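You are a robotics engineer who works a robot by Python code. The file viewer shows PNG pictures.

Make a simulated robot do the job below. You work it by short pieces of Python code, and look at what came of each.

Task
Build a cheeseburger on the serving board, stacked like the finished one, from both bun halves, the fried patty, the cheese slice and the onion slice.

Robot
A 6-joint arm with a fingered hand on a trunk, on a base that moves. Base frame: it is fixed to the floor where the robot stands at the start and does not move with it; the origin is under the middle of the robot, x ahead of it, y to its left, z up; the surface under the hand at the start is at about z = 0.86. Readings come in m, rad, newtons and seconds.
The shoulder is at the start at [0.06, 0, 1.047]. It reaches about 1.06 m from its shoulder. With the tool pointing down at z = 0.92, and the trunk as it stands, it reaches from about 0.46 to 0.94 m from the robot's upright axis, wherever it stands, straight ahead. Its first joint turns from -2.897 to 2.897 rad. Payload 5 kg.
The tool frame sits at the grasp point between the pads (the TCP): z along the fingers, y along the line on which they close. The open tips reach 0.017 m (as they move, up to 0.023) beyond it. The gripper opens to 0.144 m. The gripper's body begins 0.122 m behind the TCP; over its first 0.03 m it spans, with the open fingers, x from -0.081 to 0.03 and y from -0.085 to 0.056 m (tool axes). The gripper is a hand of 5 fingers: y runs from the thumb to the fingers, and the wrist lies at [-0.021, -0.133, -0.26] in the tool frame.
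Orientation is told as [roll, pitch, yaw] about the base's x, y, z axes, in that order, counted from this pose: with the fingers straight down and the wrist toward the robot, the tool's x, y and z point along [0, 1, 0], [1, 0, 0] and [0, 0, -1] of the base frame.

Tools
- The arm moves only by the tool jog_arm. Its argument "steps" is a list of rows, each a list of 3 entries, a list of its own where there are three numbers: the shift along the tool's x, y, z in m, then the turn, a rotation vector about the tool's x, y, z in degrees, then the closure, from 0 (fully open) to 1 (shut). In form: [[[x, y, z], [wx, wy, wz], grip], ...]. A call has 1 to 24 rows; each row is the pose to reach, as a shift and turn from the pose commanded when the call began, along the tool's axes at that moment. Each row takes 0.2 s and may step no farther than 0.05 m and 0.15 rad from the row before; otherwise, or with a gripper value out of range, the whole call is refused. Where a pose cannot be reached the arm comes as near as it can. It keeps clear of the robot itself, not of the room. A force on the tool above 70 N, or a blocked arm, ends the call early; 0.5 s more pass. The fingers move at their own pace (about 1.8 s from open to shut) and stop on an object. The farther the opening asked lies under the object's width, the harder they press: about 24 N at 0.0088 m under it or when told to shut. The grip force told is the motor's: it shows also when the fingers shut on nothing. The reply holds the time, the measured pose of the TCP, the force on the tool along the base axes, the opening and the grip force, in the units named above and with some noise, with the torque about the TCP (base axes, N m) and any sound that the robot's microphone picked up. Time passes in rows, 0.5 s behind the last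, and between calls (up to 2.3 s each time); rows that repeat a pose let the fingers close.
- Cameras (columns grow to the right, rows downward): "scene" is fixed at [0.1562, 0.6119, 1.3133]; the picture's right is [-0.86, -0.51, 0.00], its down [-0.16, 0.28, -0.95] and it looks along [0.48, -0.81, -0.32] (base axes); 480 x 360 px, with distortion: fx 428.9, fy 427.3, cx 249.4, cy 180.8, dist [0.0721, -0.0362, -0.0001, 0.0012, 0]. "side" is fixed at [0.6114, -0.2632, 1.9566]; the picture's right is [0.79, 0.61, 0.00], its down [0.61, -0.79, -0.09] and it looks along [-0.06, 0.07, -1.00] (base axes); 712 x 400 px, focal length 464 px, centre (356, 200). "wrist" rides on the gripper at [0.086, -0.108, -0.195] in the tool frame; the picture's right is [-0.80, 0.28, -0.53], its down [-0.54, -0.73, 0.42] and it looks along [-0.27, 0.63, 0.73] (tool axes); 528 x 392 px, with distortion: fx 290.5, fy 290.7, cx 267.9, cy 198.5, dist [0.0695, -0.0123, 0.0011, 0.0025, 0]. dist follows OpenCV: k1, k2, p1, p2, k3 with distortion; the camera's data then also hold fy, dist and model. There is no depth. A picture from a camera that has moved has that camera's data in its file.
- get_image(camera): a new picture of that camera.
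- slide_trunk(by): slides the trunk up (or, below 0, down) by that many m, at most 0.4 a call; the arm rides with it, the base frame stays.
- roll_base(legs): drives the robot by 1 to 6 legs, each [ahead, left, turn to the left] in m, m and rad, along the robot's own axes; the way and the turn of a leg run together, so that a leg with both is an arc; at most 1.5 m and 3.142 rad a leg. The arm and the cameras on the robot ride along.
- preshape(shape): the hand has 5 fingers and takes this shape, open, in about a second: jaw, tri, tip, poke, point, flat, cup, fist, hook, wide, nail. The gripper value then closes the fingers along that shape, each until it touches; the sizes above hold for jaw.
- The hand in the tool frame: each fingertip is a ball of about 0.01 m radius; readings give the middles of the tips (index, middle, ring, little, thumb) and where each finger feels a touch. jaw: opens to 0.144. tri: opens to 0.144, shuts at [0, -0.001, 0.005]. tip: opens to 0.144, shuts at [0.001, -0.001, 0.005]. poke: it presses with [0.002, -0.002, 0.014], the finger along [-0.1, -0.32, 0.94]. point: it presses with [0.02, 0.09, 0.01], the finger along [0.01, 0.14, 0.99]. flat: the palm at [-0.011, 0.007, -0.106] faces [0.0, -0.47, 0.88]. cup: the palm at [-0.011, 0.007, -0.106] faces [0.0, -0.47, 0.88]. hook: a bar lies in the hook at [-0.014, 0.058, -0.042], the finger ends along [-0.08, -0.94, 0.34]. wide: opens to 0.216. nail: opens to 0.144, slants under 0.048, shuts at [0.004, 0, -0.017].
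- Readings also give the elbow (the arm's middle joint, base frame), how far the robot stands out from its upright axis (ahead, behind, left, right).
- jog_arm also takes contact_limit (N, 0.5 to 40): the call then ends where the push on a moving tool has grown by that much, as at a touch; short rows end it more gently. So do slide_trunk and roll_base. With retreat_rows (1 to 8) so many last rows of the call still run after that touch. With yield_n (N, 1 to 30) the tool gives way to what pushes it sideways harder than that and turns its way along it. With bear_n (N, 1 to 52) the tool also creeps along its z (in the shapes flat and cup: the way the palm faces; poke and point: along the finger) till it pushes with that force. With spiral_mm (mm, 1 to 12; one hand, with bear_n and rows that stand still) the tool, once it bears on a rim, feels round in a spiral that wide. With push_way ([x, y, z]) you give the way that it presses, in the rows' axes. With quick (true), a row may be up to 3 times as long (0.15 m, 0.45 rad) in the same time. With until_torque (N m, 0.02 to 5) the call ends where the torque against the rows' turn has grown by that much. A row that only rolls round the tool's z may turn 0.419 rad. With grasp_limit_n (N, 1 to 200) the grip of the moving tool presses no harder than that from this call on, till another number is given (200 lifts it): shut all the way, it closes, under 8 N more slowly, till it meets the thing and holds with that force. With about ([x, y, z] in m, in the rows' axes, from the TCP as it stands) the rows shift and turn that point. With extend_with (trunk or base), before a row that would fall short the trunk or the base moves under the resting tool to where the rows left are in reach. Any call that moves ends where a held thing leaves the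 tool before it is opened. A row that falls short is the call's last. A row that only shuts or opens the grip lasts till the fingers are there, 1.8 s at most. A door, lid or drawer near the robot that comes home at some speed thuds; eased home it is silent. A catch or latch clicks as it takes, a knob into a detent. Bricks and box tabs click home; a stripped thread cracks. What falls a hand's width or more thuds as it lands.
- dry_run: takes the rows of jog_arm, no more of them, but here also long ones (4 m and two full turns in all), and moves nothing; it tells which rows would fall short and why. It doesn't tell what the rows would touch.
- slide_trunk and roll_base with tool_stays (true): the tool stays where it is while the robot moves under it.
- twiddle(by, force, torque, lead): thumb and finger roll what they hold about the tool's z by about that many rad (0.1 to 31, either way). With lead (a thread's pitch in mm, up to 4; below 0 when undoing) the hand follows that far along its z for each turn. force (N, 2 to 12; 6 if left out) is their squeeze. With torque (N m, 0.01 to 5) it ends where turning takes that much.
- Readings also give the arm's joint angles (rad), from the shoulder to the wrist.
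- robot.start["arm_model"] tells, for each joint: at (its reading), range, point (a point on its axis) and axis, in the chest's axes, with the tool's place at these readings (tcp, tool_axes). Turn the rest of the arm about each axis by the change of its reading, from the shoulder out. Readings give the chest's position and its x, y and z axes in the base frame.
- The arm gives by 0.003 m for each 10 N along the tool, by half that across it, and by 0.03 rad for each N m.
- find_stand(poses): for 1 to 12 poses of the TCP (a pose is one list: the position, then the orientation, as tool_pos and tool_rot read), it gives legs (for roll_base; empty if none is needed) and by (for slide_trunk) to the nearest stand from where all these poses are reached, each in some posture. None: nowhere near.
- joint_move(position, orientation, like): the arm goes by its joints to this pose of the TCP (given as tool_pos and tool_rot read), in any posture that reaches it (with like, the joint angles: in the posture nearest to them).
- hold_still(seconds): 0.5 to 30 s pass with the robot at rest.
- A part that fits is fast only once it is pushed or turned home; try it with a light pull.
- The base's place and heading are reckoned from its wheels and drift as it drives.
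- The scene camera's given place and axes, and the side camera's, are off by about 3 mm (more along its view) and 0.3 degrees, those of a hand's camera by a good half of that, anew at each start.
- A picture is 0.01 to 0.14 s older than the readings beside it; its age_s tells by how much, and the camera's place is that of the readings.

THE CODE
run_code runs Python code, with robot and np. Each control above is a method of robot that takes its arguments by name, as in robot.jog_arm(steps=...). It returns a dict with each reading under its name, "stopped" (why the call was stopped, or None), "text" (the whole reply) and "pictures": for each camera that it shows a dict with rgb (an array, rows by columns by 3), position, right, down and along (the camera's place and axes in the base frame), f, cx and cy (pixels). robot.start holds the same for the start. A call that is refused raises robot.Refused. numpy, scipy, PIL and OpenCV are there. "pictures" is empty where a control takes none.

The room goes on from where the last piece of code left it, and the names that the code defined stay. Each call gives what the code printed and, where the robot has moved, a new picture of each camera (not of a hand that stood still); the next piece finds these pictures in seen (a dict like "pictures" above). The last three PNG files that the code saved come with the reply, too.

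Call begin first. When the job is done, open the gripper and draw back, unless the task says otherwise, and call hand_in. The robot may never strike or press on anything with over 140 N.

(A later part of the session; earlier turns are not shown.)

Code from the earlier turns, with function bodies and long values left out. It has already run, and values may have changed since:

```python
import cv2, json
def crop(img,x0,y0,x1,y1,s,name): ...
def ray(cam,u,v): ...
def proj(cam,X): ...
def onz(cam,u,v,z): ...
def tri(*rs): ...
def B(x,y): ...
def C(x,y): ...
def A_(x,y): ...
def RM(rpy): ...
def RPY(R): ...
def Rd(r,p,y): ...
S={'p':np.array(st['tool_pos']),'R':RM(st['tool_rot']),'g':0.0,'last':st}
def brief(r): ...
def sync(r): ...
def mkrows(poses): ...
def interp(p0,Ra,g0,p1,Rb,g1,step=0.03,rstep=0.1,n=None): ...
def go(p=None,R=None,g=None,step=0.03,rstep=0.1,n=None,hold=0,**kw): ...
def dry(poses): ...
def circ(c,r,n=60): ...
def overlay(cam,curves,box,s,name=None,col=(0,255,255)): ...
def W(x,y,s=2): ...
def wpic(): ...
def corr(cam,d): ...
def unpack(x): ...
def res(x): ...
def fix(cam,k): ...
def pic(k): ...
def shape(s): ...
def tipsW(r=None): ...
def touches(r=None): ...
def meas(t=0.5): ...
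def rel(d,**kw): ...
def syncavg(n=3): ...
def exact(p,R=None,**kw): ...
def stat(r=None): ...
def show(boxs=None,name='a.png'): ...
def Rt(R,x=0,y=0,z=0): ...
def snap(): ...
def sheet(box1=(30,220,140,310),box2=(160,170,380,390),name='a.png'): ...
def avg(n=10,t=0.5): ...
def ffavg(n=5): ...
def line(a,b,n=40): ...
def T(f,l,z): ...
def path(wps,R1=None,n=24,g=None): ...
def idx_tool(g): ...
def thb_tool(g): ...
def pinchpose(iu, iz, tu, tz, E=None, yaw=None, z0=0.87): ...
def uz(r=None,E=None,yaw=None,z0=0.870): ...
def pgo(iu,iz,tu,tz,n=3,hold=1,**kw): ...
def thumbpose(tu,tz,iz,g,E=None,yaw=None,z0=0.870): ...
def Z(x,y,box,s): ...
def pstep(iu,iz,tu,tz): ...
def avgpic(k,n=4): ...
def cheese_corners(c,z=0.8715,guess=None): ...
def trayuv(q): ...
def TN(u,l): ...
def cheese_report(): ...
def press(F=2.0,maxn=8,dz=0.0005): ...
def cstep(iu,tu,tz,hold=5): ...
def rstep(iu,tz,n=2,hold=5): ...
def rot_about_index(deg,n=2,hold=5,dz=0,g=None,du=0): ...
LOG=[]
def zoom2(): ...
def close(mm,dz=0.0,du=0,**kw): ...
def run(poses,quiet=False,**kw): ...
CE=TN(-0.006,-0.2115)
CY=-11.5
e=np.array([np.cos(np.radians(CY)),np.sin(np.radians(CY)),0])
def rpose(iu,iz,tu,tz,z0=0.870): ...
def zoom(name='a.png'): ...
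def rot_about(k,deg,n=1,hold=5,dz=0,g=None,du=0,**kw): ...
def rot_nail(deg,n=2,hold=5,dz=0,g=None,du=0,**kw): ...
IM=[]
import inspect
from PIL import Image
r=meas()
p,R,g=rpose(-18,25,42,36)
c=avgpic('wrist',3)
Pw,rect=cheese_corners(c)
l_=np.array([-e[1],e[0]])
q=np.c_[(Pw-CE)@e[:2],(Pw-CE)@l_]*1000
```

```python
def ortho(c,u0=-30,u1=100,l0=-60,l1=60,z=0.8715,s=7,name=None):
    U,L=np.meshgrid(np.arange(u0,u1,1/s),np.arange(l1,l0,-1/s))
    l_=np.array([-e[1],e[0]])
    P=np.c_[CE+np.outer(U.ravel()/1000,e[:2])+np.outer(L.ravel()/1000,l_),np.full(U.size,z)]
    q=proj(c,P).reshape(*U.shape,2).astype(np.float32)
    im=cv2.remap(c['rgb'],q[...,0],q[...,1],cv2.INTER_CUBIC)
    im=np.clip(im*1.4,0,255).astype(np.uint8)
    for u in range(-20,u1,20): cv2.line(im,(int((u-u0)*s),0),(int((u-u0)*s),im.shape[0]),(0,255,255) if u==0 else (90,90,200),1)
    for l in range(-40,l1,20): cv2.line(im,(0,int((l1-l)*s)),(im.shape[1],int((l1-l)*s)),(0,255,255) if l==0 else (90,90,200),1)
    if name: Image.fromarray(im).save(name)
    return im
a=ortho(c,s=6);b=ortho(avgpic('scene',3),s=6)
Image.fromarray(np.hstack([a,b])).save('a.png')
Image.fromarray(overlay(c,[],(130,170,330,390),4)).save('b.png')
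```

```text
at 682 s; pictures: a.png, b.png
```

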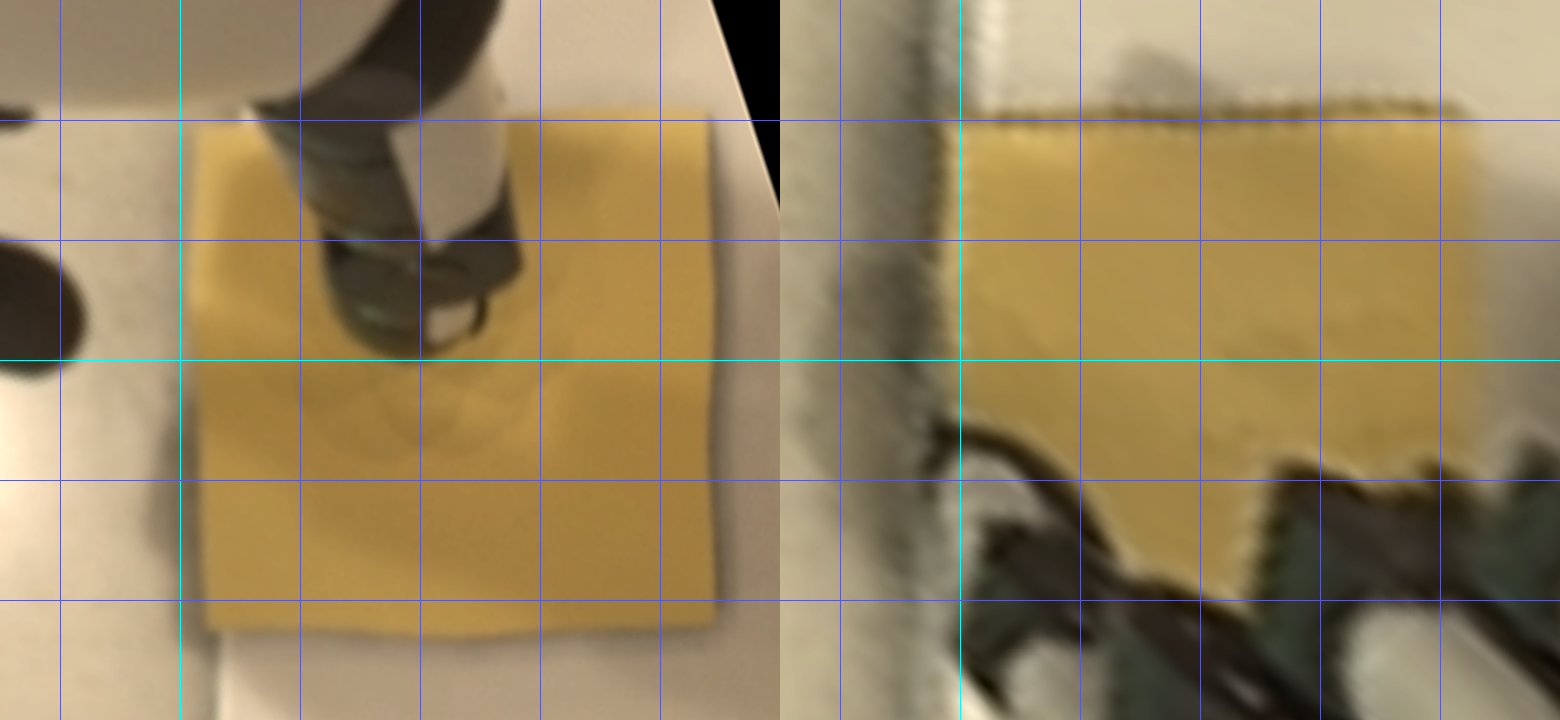

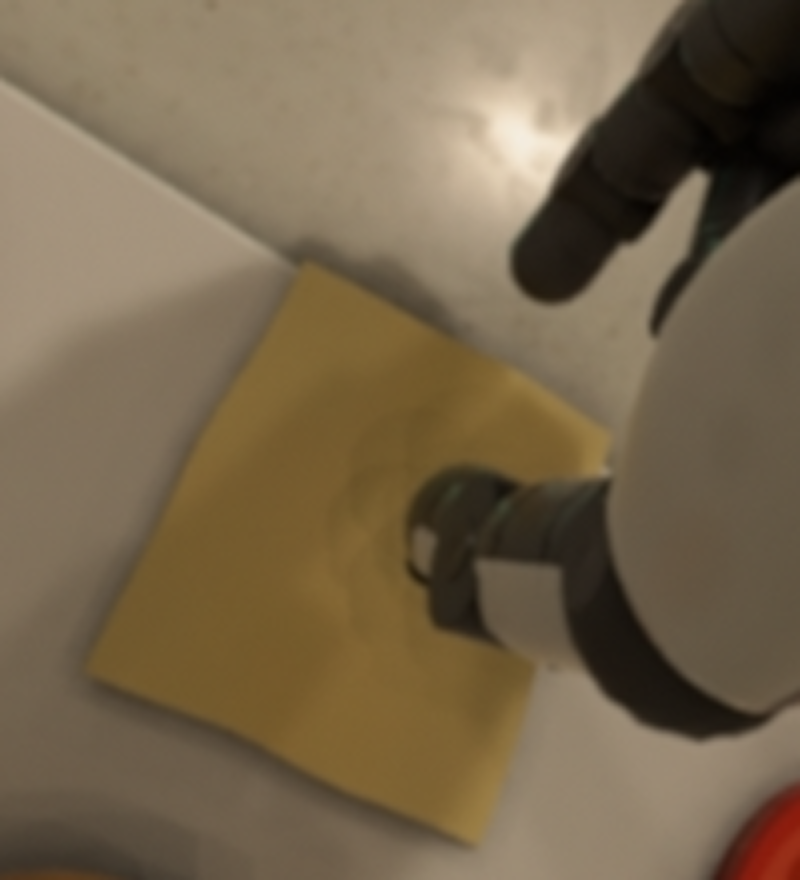

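```python
p,R,g=rpose(-15,6,43,20)
go(p,R,g,n=3,hold=3,grasp_limit_n=4);print(uz())
syncavg();go(p,R,quiet=True,n=2,hold=3);print(uz())
p,R,g2=rpose(-15,3.5,43,17.5)
go(p,R,n=2,hold=5,quiet=True);print(uz(),touches())
press(3.0,maxn=8,dz=0.0007)
print(uz(),S['last']['torque'])
```

```text
t 683.6 pos [0.5854, 0.0655, 0.8874] rpy [ -0.1  11.3 168.3] F [0.3, 0.0, 0.2] w 0.0371 ff 0.0 stop None
[[-15.6, -0.4, 6.0], [44.2, -0.1, 19.2]]
[[-15.2, -0.1, 6.2], [44.3, 0.1, 20.3]]
[[-15.4, -0.5, 5.2], [44.2, -0.2, 19.3]] ['mean force: [0.04, 0.12, -0.12]']
   press -0.7 [-0.38, -0.11, 0.22] [[-15.5, 1.3, 2.9], [44.0, 1.6, 17.0]] []
   press -1.4 [-0.09, -0.19, 0.58] [[-14.9, 1.5, 3.6], [44.8, 1.0, 17.5]] ['touch: [[0.0031, 0.0314, 0.0184], -, -, -, -]']
   press -2.1 [-0.46, -0.15, 1.94] [[-14.9, 1.5, 3.4], [44.8, 1.0, 17.1]] ['touch: [[0.004, 0.031, 0.0181], -, -, -, -]']
   press -2.8 [0.49, 0.53, 2.68] [[-14.7, 1.4, 3.4], [45.0, 1.0, 17.1]] ['touch: [[0.0039, 0.0316, 0.0183], -, -, -, -]']
   press -3.5 [0.21, -0.21, 5.12] [[-14.6, 1.4, 3.7], [45.1, 1.0, 17.2]] ['touch: [[0.0044, 0.0306, 0.0174], -, -, -, -]']
   press -2.8 [0.06, -0.48, 5.8] [[-14.6, 1.4, 3.7], [45.1, 1.0, 17.2]] ['touch: [[0.0043, 0.0312, 0.0186], -, -, -, -]']
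   press -2.1 [0.55, 0.5, 2.44] [[-13.3, 1.7, 3.4], [45.2, 1.1, 17.0]] ['touch: [[0.0043, 0.0323, 0.017], -, -, -, -]']
   press -2.8 [0.48, -0.27, 3.69] [[-13.8, 0.8, 2.5], [45.3, 1.1, 17.5]] ['touch: [[0.0034, 0.0313, 0.0182], -, -, -, -]']
[[-13.8, 0.8, 2.5], [45.3, 1.1, 17.5]] [-0.01, 0.1, -0.03]
at 698 s; pictures: scene, wrist, side
```

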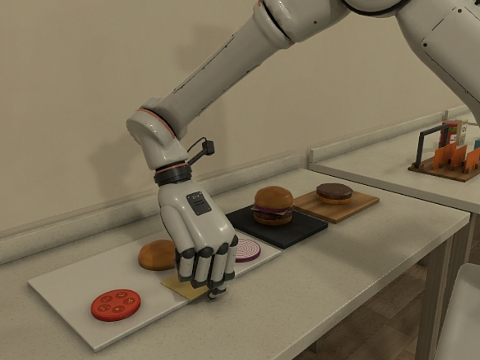

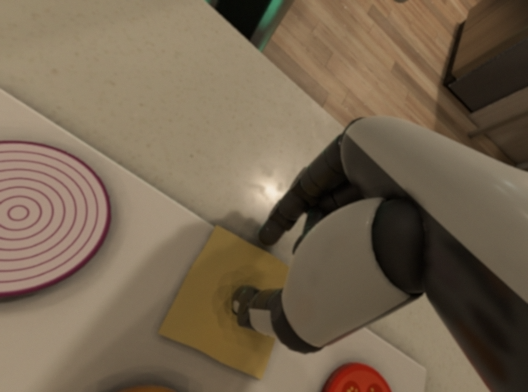

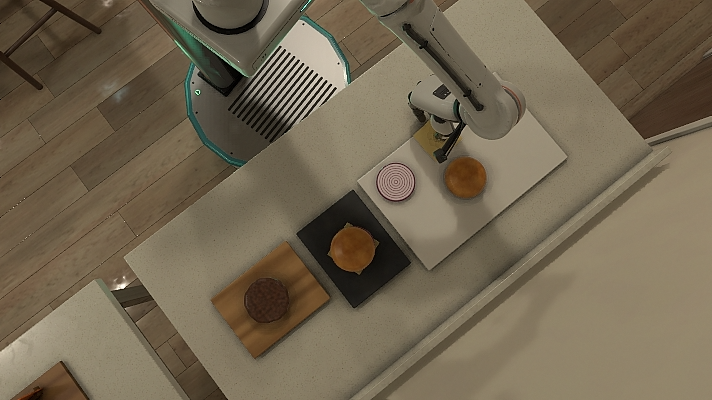

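```python
def cmd_uz():
    g=S['g'];it=idx_tool(g);tt=np.array([0,-it[1]-0.0008,0.0038]);l=np.array([-e[1],e[0]])
    t=S['p']+np.array([it,tt])@S['R'].T
    return np.round(1000*np.c_[(t[:,:2]-CE)@e[:2],(t[:,:2]-CE)@l,t[:,2]-0.87],1).tolist()
print(cmd_uz())
for i in range(3):
    rot_about(0,-1.0,dz=0.0004);print('   cmd',cmd_uz())
```

```text
[[-15.0, 0.0, 0.7], [43.0, 0.5, 14.7]]
rot [ -0.1  10.9 168.5] [[-14.8, 0.1, 0.7], [44.5, 0.5, 14.6]] 0.0379 0.0 [-0.03, 0.03, 0.02] ['mean force: [0.79, -0.13, 3.2]', 'touch: [[0.0038, 0.031, 0.0182], -, -, -, -]']
   cmd [[-15.0, -0.0, 1.1], [43.3, 0.5, 14.1]]
rot [  0.1  10.  168.5] [[-13.2, 1.2, 1.7], [46.4, 1.7, 14.6]] 0.0358 0.0 [-0.02, 0.08, -0.03] ['mean force: [0.33, 0.01, 2.91]', 'touch: [[0.0037, 0.0314, 0.0179], -, -, -, -]']
   cmd [[-15.0, -0.0, 1.5], [43.5, 0.5, 13.5]]
rot [  0.1   9.1 168.6] [[-14.2, 0.6, 1.0], [45.6, 1.1, 13.0]] 0.0402 0.0 [0.01, -0.06, 0.0] ['mean force: [0.03, -0.1, 3.33]']
   cmd [[-15.0, 0.0, 1.9], [43.7, 0.5, 12.8]]
at 703 s; pictures: scene, wrist, side
```

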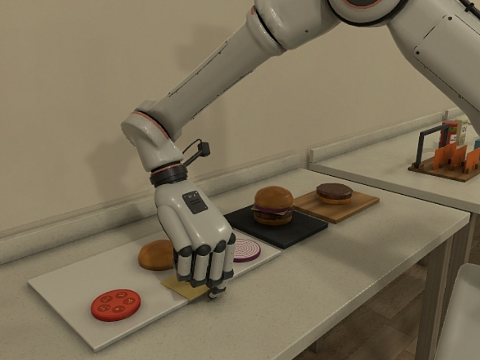

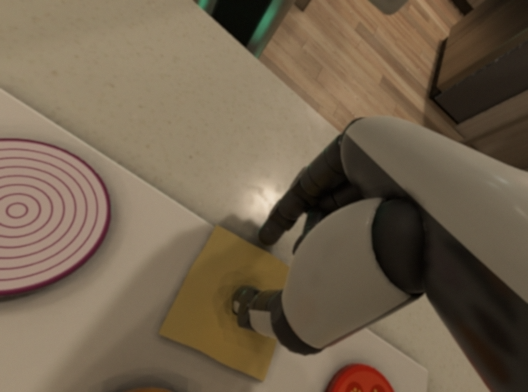

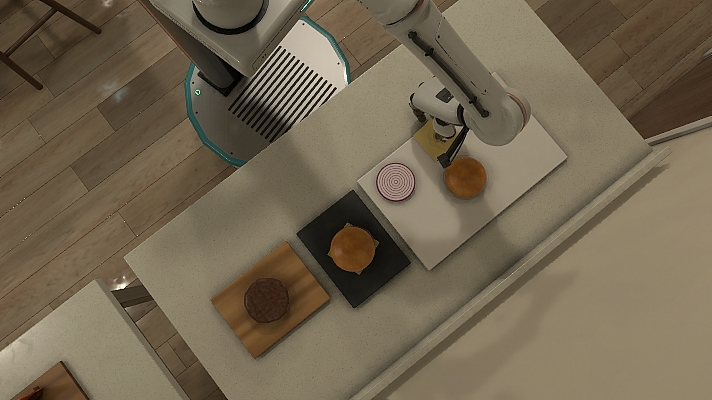

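```python
def rmove(iu,iz,tu,tz,n=1,hold=4,**kw):
    p,R,g=rpose(iu,iz,tu,tz)
    if abs(g-S['g'])<0.004: g=S['g']
    ps=interp(S['p'],S['R'],S['g'],p,R,g,0.03,0.1,n)
    ps=[(a,b,g) for a,b,_ in ps]
    r=run(ps+[ps[-1]]*hold,quiet=True,**kw)
    print('cmd',(iu,iz,tu,tz),'g',round(g,3),'meas',uz(),'w',r['gripper_width'],'ff',r['finger_force'],'Ty',r['torque'][1],touches());return r
LOG.clear()
rmove(-11,1.9,43.7,12.8,grasp_limit_n=4);snap()
rmove(-7.7,1.9,43.7,12.8);snap()
sheet(box1=(155,250,245,320),box2=(150,190,330,370))
```

```text
cmd (-11, 1.9, 43.7, 12.8) g 0.764 meas [[-5.0, 0.8, 5.5], [41.7, 0.8, 14.6]] w 0.0356 ff 4.1 Ty -0.03 ['mean force: [0.05, -0.05, 0.46]']
cmd (-7.7, 1.9, 43.7, 12.8) g 0.787 meas [[-3.8, -2.0, 4.0], [41.4, -1.0, 13.3]] w 0.0303 ff 1.6 Ty 0.0 ['mean force: [-0.14, -0.23, 0.49]']
at 706 s; pictures: scene, wrist, side, a.png
```

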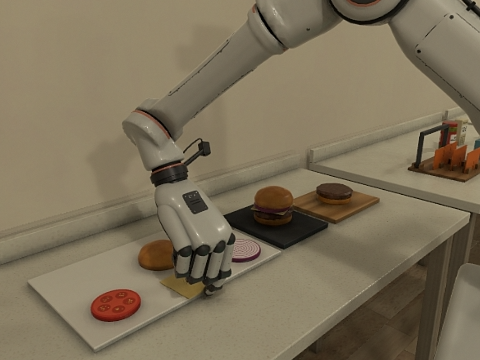

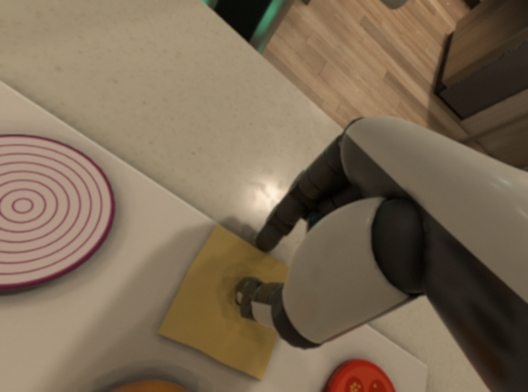

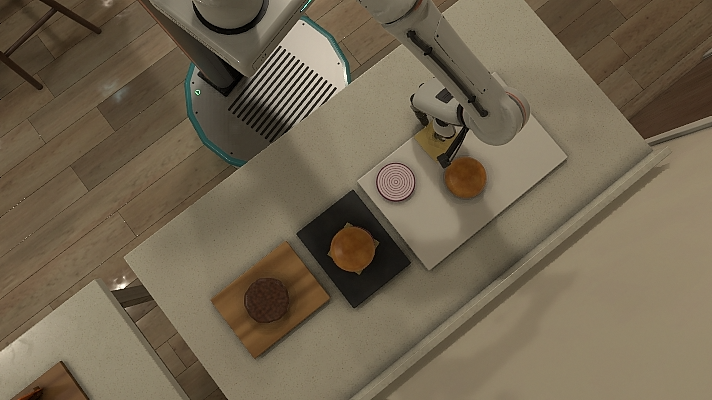

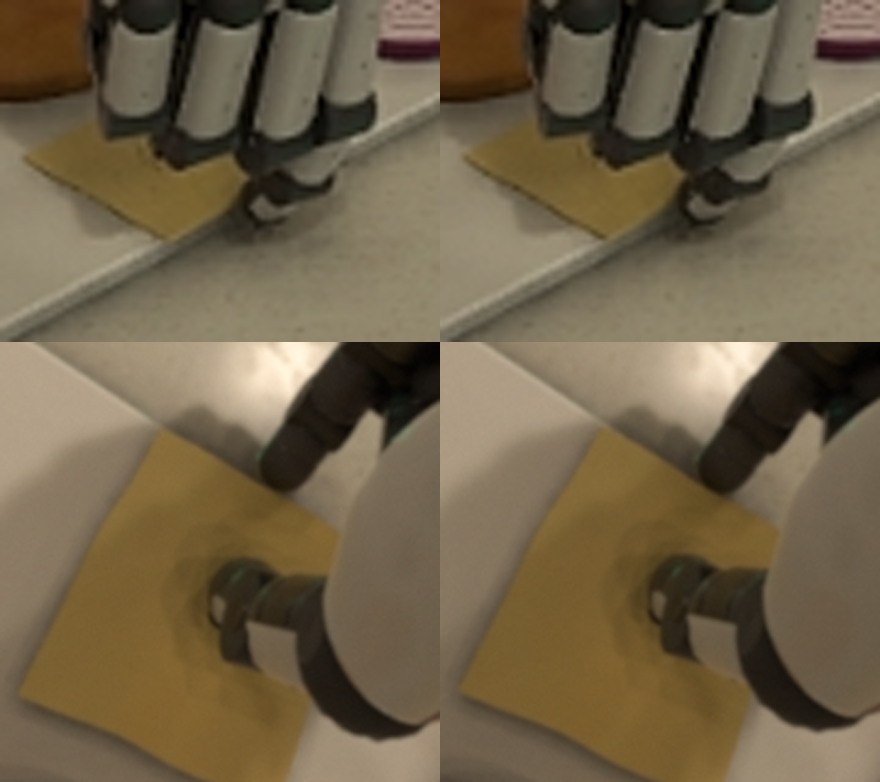

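```python
stat()
LOG.clear()
rmove(-7.7,1.9,43.7,11.3);stat()
rmove(-7.7,1.9,43.7,10.3);stat();snap()
```

```text
w 0.0303 ff 1.6 ['mean force: [-0.14, -0.23, 0.49]'] [[1.6, 22.2, 4.8], [-12.3, -5.2, -78.1], [0.6, -24.0, 3.6]]
cmd (-7.7, 1.9, 43.7, 11.3) g 0.787 meas [[-4.2, -0.0, 4.4], [42.5, -0.4, 12.9]] w 0.0287 ff 0.7 Ty -0.11 ['mean force: [-1.21, 0.01, 3.92]']
w 0.0287 ff 0.7 ['mean force: [-1.21, 0.01, 3.92]'] [[0.9, 23.4, 5.0], [-13.4, -6.0, -68.8], [1.2, -24.0, 3.9]]
cmd (-7.7, 1.9, 43.7, 10.3) g 0.787 meas [[-4.0, -0.4, 5.2], [43.3, 0.8, 12.7]] w 0.0292 ff 0.3 Ty -0.13 ['mean force: [-1.18, 0.6, 5.49]']
w 0.0292 ff 0.3 ['mean force: [-1.18, 0.6, 5.49]'] [[0.9, 23.4, 5.0], [-12.8, -4.3, -68.9], [-0.3, -24.5, 4.1]]
at 708 s; pictures: scene, wrist, side
```

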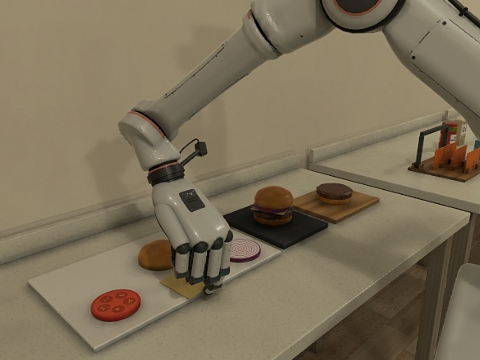

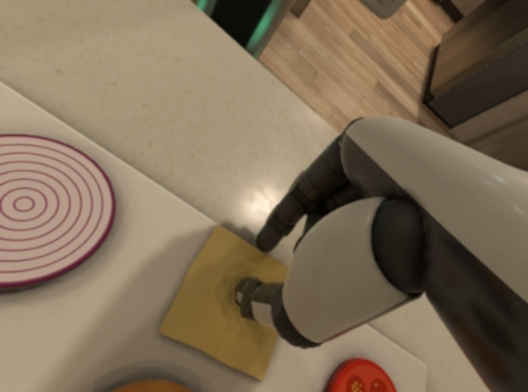

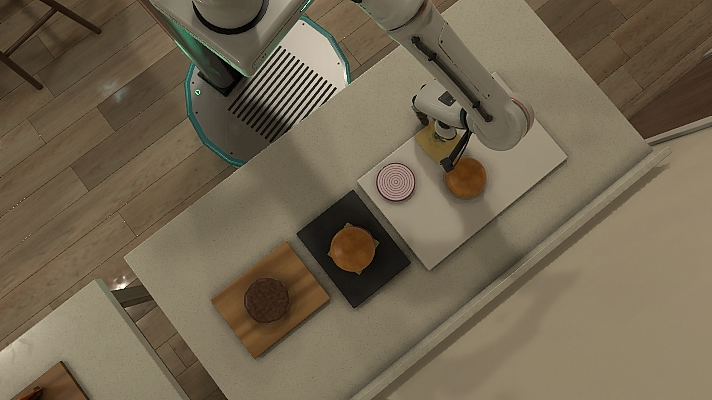

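```python
c=avgpic('wrist',3);c2=avgpic('scene',3)
Image.fromarray(np.hstack([ortho(c,s=6),ortho(c2,s=6)])).save('a.png')
Image.fromarray(np.hstack([overlay(c,[],(200,200,320,320),6),overlay(c2,[],(165,256,225,316),12)])).save('b.png')
```

```text
at 708 s; pictures: a.png, b.png
```

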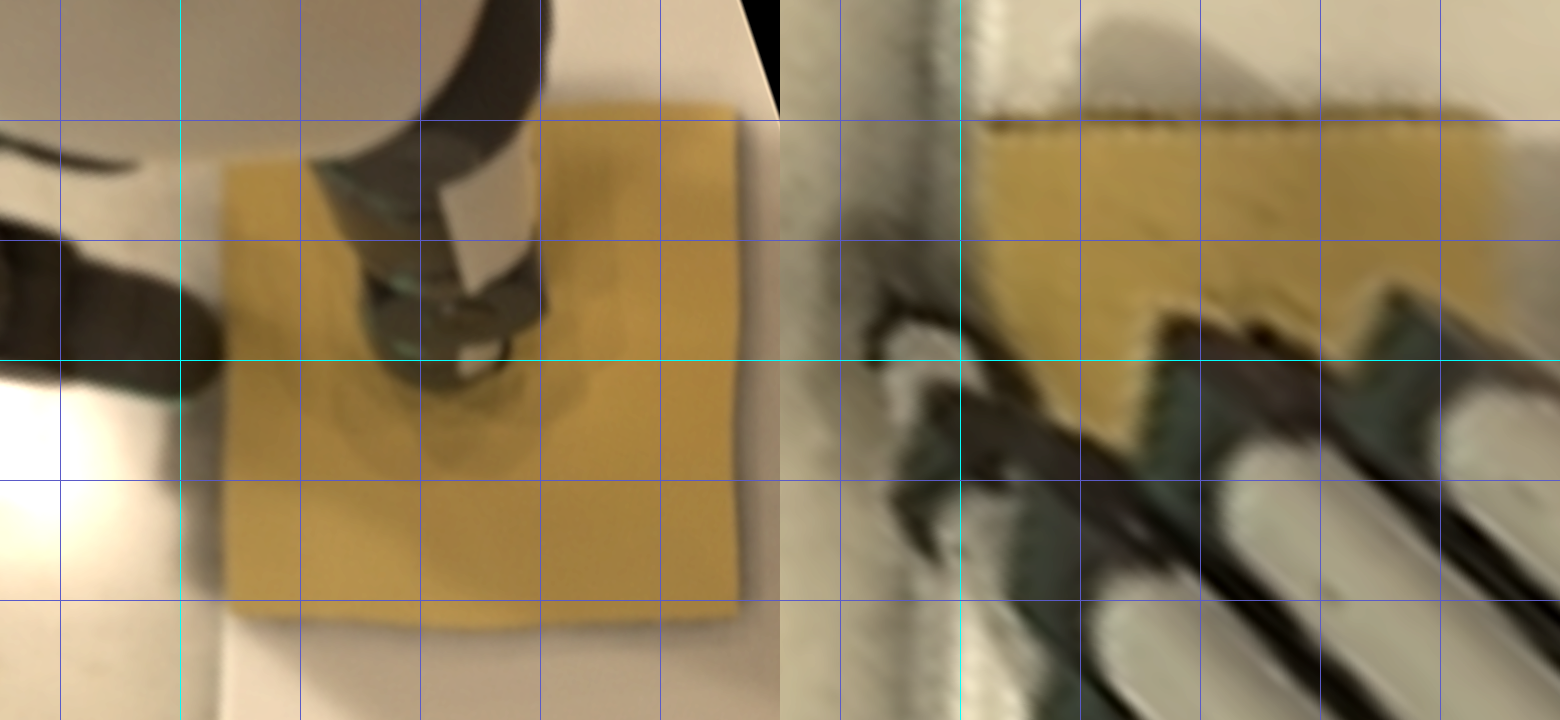

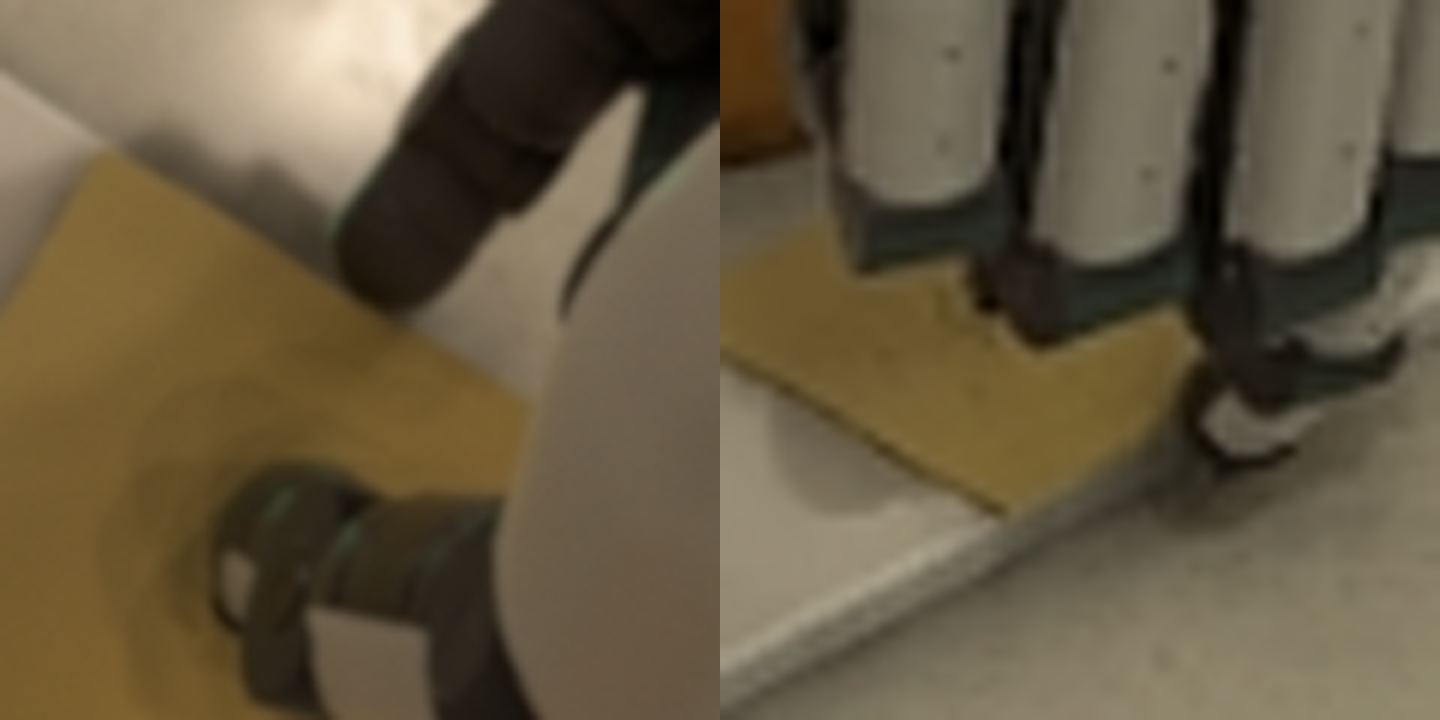

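```python
p,R,g=rpose(-16,8,44,18);go(p,R,g,n=2,hold=2,quiet=True)
go(S['p']+[0,0,0.06],n=4,quiet=True)
go([0.60,0.06,0.96],Rd(0,0,-146),quiet=True)
go([0.62,0.06,0.96],Rd(0,0,-101.5),hold=2)
shape('nail');go(g=0.8,n=1,hold=3,grasp_limit_n=4);stat();print(S['last']['joint angles'])
for g in (0.7,0.9,0.97):
    go(g=g,n=1,hold=3,quiet=True);stat()
c=avgpic('wrist',3)
Image.fromarray(ortho(c,u0=-30,u1=170,l0=-80,l1=80,s=5)).save('a.png')
```

```text
t 715.1 pos [0.6196, 0.0591, 0.9604] rpy [   0.4   -0.1 -101.5] F [-0.4, 0.1, 1.0] w 0.0403 ff 0.1 stop None
t 719.1 pos [0.6196, 0.0592, 0.9604] rpy [   0.4   -0.1 -101.5] F [-1.3, 0.1, -0.8] w 0.0288 ff 0.0 stop None
w 0.0288 ff 0.0 ['mean force: [0.11, 0.0, -0.06]'] [[3.0, 24.9, -16.1], [-12.0, -5.5, -66.8], [2.7, -25.6, -17.8]]
[-0.333, 0.599, 0.0, 1.557, -1.056, 1.651, 1.831]
w 0.0387 ff 0.1 ['mean force: [0.07, 0.01, -0.04]'] [[1.5, 32.8, -15.6], [-12.0, -5.5, -66.8], [1.5, -32.1, -17.8]]
w 0.0145 ff 0.0 ['mean force: [-0.14, -0.2, 0.19]'] [[3.6, 18.2, -16.0], [-12.0, -5.5, -66.8], [3.4, -18.9, -18.2]]
w 0.0043 ff 0.0 ['mean force: [0.1, -0.05, 0.17]'] [[5.5, 13.2, -15.9], [-13.4, -5.9, -67.3], [2.9, -12.5, -17.9]]
at 729 s; pictures: scene, wrist, side, a.png
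```

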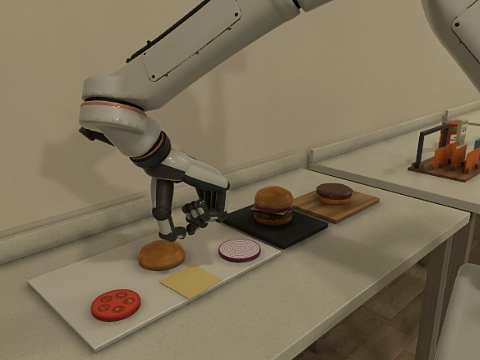

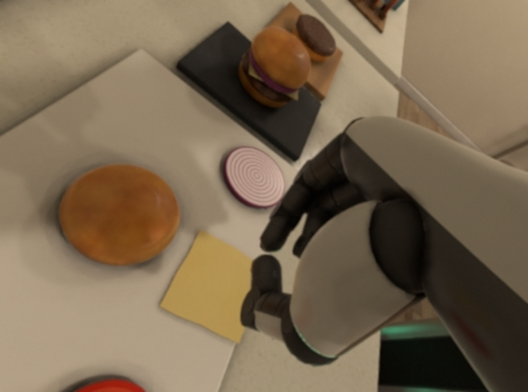

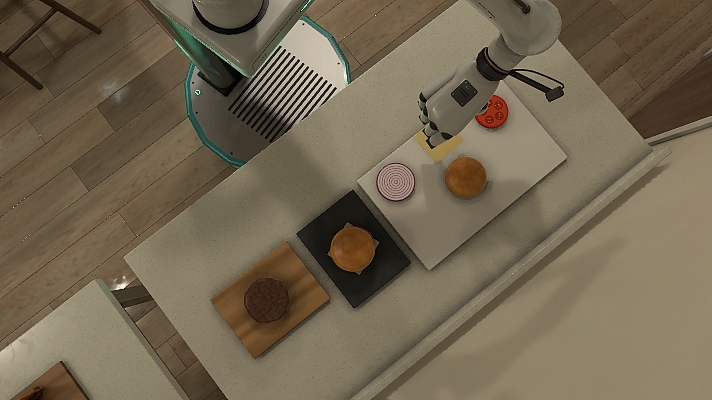

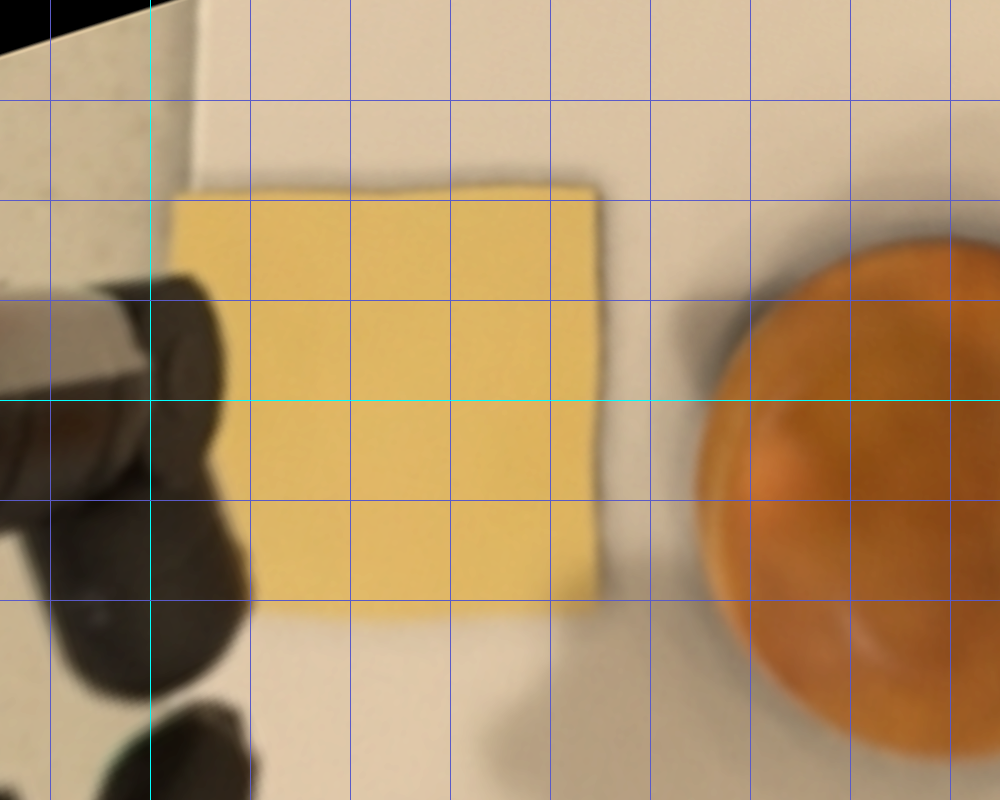

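```python
l_=np.array([-e[1],e[0],0])
def UL(u,l,z): return np.array([*CE,0.87])+e*u/1000+l_*l/1000+np.array([0,0,z/1000])
go(UL(96.5,8,30),g=0.85,hold=2,quiet=True);exact(UL(96.5,8,10));print(uz())
go(UL(96.5,8,0),n=3,hold=5,quiet=True);print(uz(),touches())
for z in (-2,-3.5,-4.5,-5.5,-6.5,-7.5):
    r=go(UL(96.5,8,z),n=1,hold=5,quiet=True);print(z,uz(),touches(),r['torque'])
    if r['mean force'][2]>1.0: break
Image.fromarray(np.hstack([overlay(avgpic('wrist',3),[],(190,190,330,330),5),overlay(avgpic('scene',3),[],(140,220,240,320),7)])).save('a.png')
```

```text
t 732.5 pos [0.6689, 0.0567, 0.8795] rpy [   0.     0.2 -101.5] F [0.4, 0.4, 0.0] w 0.0182 ff 0.1 stop None
[[100.0, -13.2, 25.3], [99.2, 29.1, 27.6]]
[[99.3, -13.2, 14.6], [98.5, 29.1, 16.9]] ['mean force: [-0.31, 0.16, -0.18]']
-2 [[98.5, -12.7, 13.6], [97.7, 29.6, 15.9]] ['mean force: [-0.08, -0.02, 0.09]'] [0.01, 0.01, -0.01]
-3.5 [[99.9, -13.5, 12.9], [99.1, 28.8, 15.2]] ['mean force: [0.0, 0.1, -0.24]'] [0.0, 0.0, 0.04]
-4.5 [[98.9, -13.2, 10.8], [98.1, 29.1, 13.1]] ['mean force: [-0.13, -0.16, 0.11]'] [-0.01, 0.03, 0.02]
-5.5 [[98.7, -13.9, 10.8], [97.9, 28.4, 13.1]] ['mean force: [0.1, 0.0, 0.57]', 'touch: [[0.0089, 0.0159, -0.006], -, -, -, -]'] [0.0, -0.04, -0.04]
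-6.5 [[98.7, -13.8, 11.2], [97.9, 28.5, 13.3]] ['mean force: [-0.61, -0.17, 2.77]', 'touch: [[0.0088, 0.0155, -0.0047], -, -, -, -]'] [-0.03, -0.02, -0.04]
at 741 s; pictures: scene, wrist, side, a.png
```

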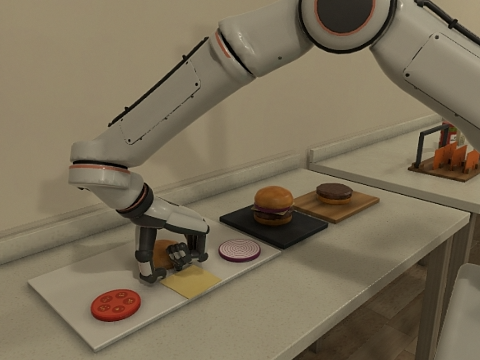

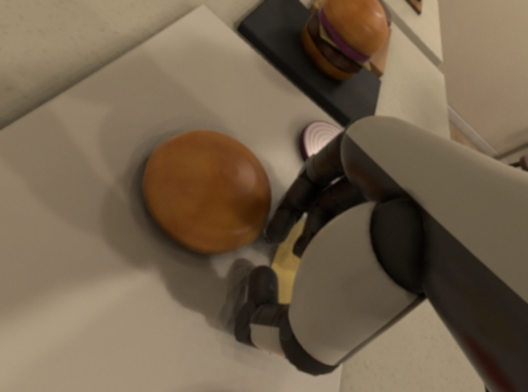

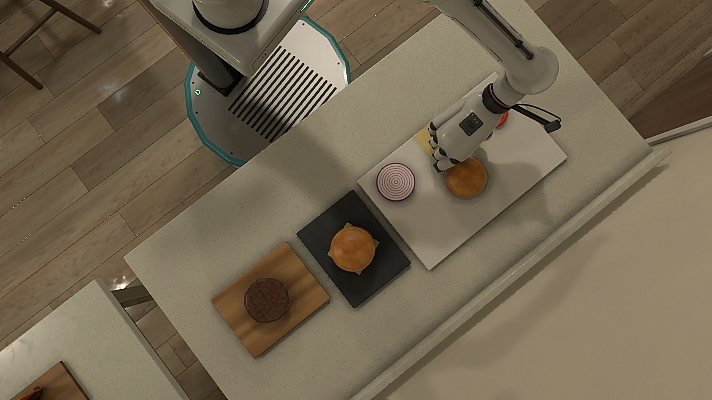

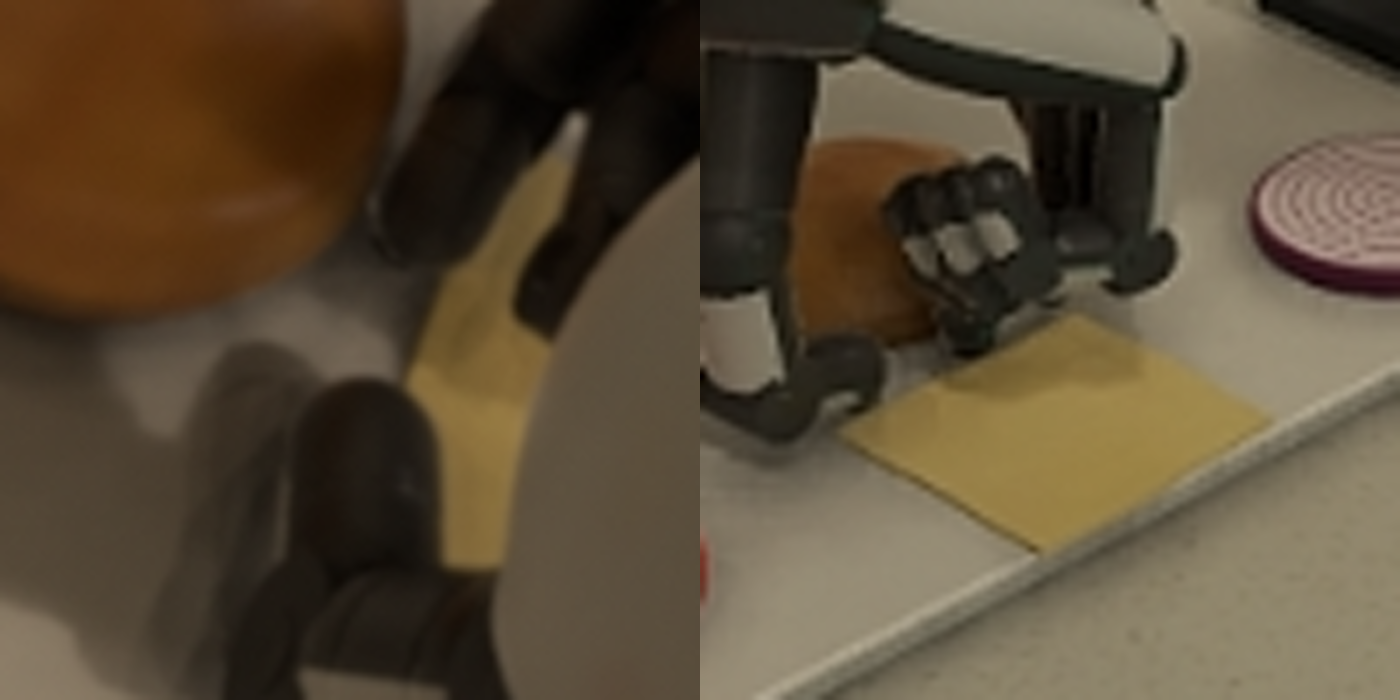

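```python
R1=Rt(S['R'],x=-2.0)
go(UL(96.5,8+0.5,-6.6),R1,n=1,hold=5,quiet=True);print(uz(),touches(),S['last']['torque'])
LOG.clear();snap()
for u in (86,76,68):
    r=go(UL(u,8.5,-6.6),n=4,hold=4,quiet=True);print(u,uz(),touches(),r['torque']);snap()
sheet(box1=(140,230,240,320),box2=(190,190,330,330))
```

```text
[[98.3, -13.7, 10.3], [98.2, 29.3, 10.9]] ['mean force: [-0.26, -0.87, 3.73]', 'touch: [[0.0088, 0.0159, -0.0043], -, -, -, [0.0033, -0.0235, -0.0069]]'] [-0.02, -0.01, -0.01]
86 [[87.7, -11.8, 10.2], [87.5, 31.2, 10.8]] ['mean force: [1.02, -0.22, 2.74]', 'touch: [[0.0087, 0.0154, -0.0049], -, -, -, -]'] [-0.06, 0.01, 0.03]
76 [[79.0, -13.8, 10.2], [78.9, 29.2, 10.8]] ['mean force: [0.45, 0.34, 2.35]', 'touch: [[0.0095, 0.0163, -0.0046], -, -, -, [0.0037, -0.0221, -0.0065]]'] [0.04, -0.04, 0.04]
68 [[71.2, -13.5, 11.2], [70.1, 29.2, 12.1]] ['mean force: [1.19, 0.08, 3.39]', 'touch: [[0.0088, 0.0154, -0.0053], -, -, -, -]'] [-0.03, -0.02, 0.04]
at 747 s; pictures: scene, wrist, side, a.png
```

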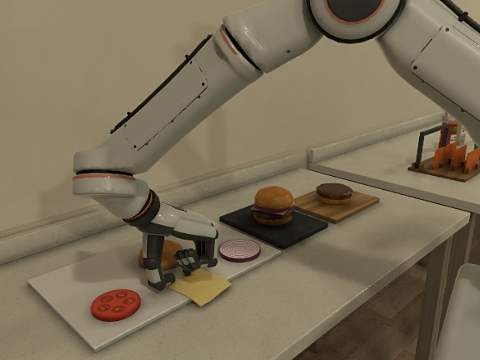

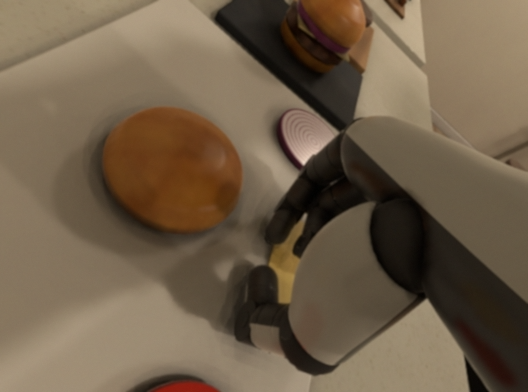

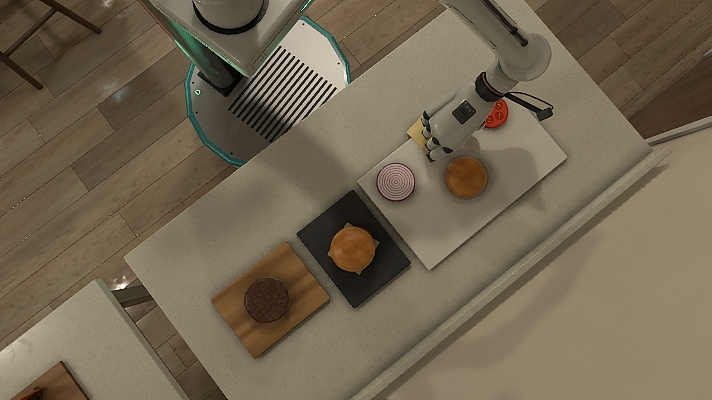

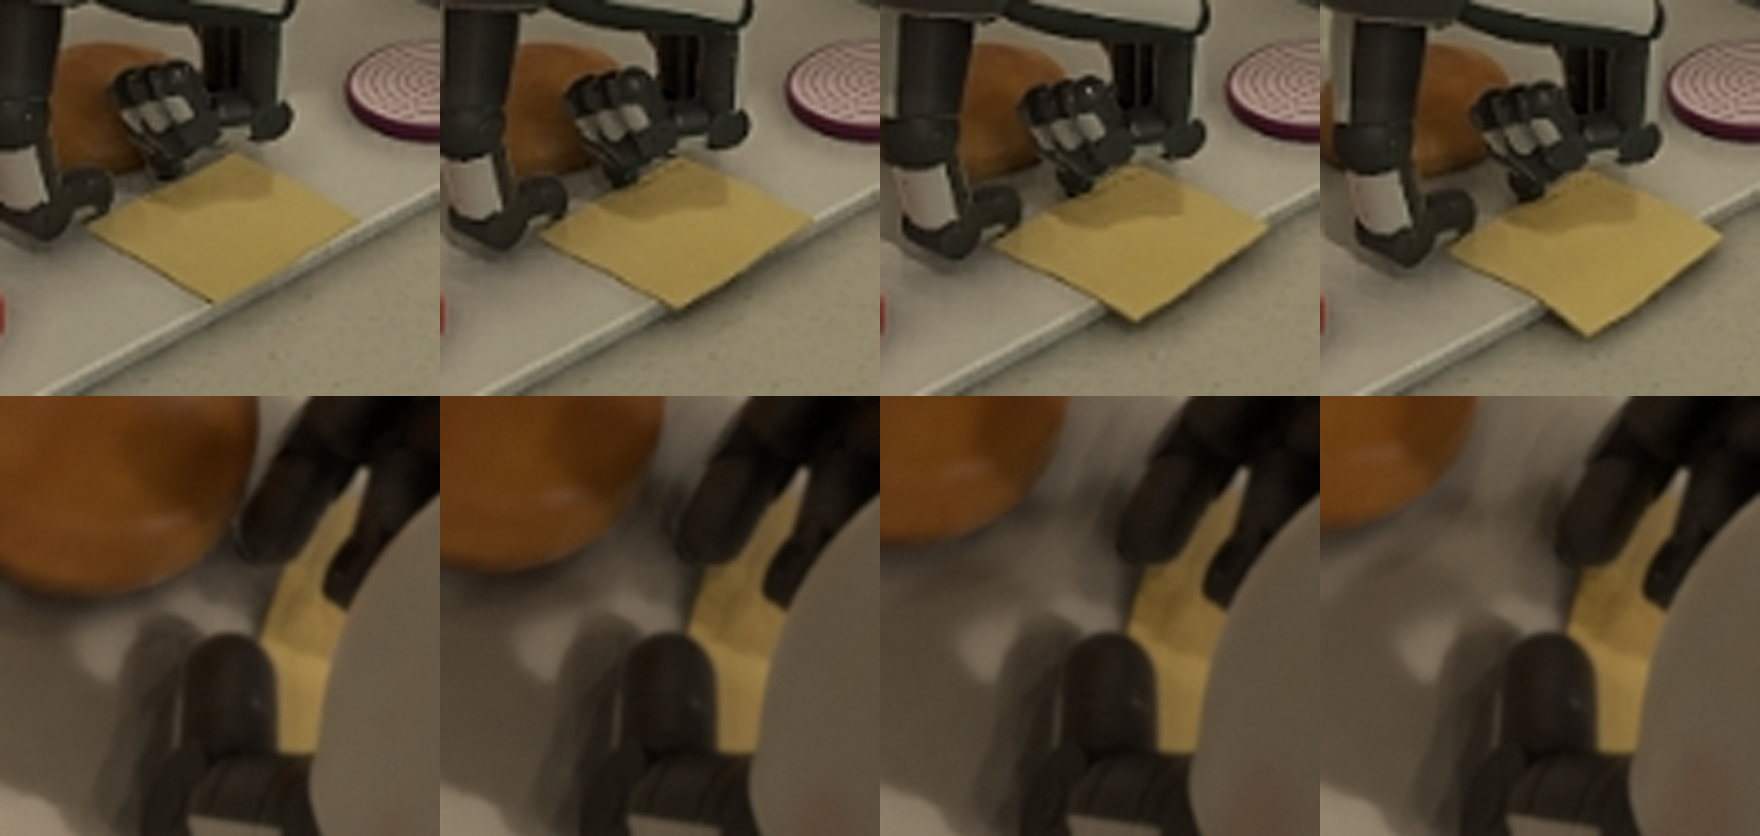

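```python
c2=avgpic('scene',6);c3=avgpic('side',4)
cur=[np.array([UL(u,l,z) for u in np.arange(-30,70,5)]) for l,z in ((42,1.5),(42,-10),(-43,1.5))]
Image.fromarray(overlay(c2,cur,(160,255,240,320),14)).save('a.png')
Image.fromarray(np.hstack([ortho(c2,u0=-50,u1=80,s=6),ortho(c3,u0=-50,u1=80,s=6)])).save('b.png')
```

```text
at 747 s; pictures: a.png, b.png
```

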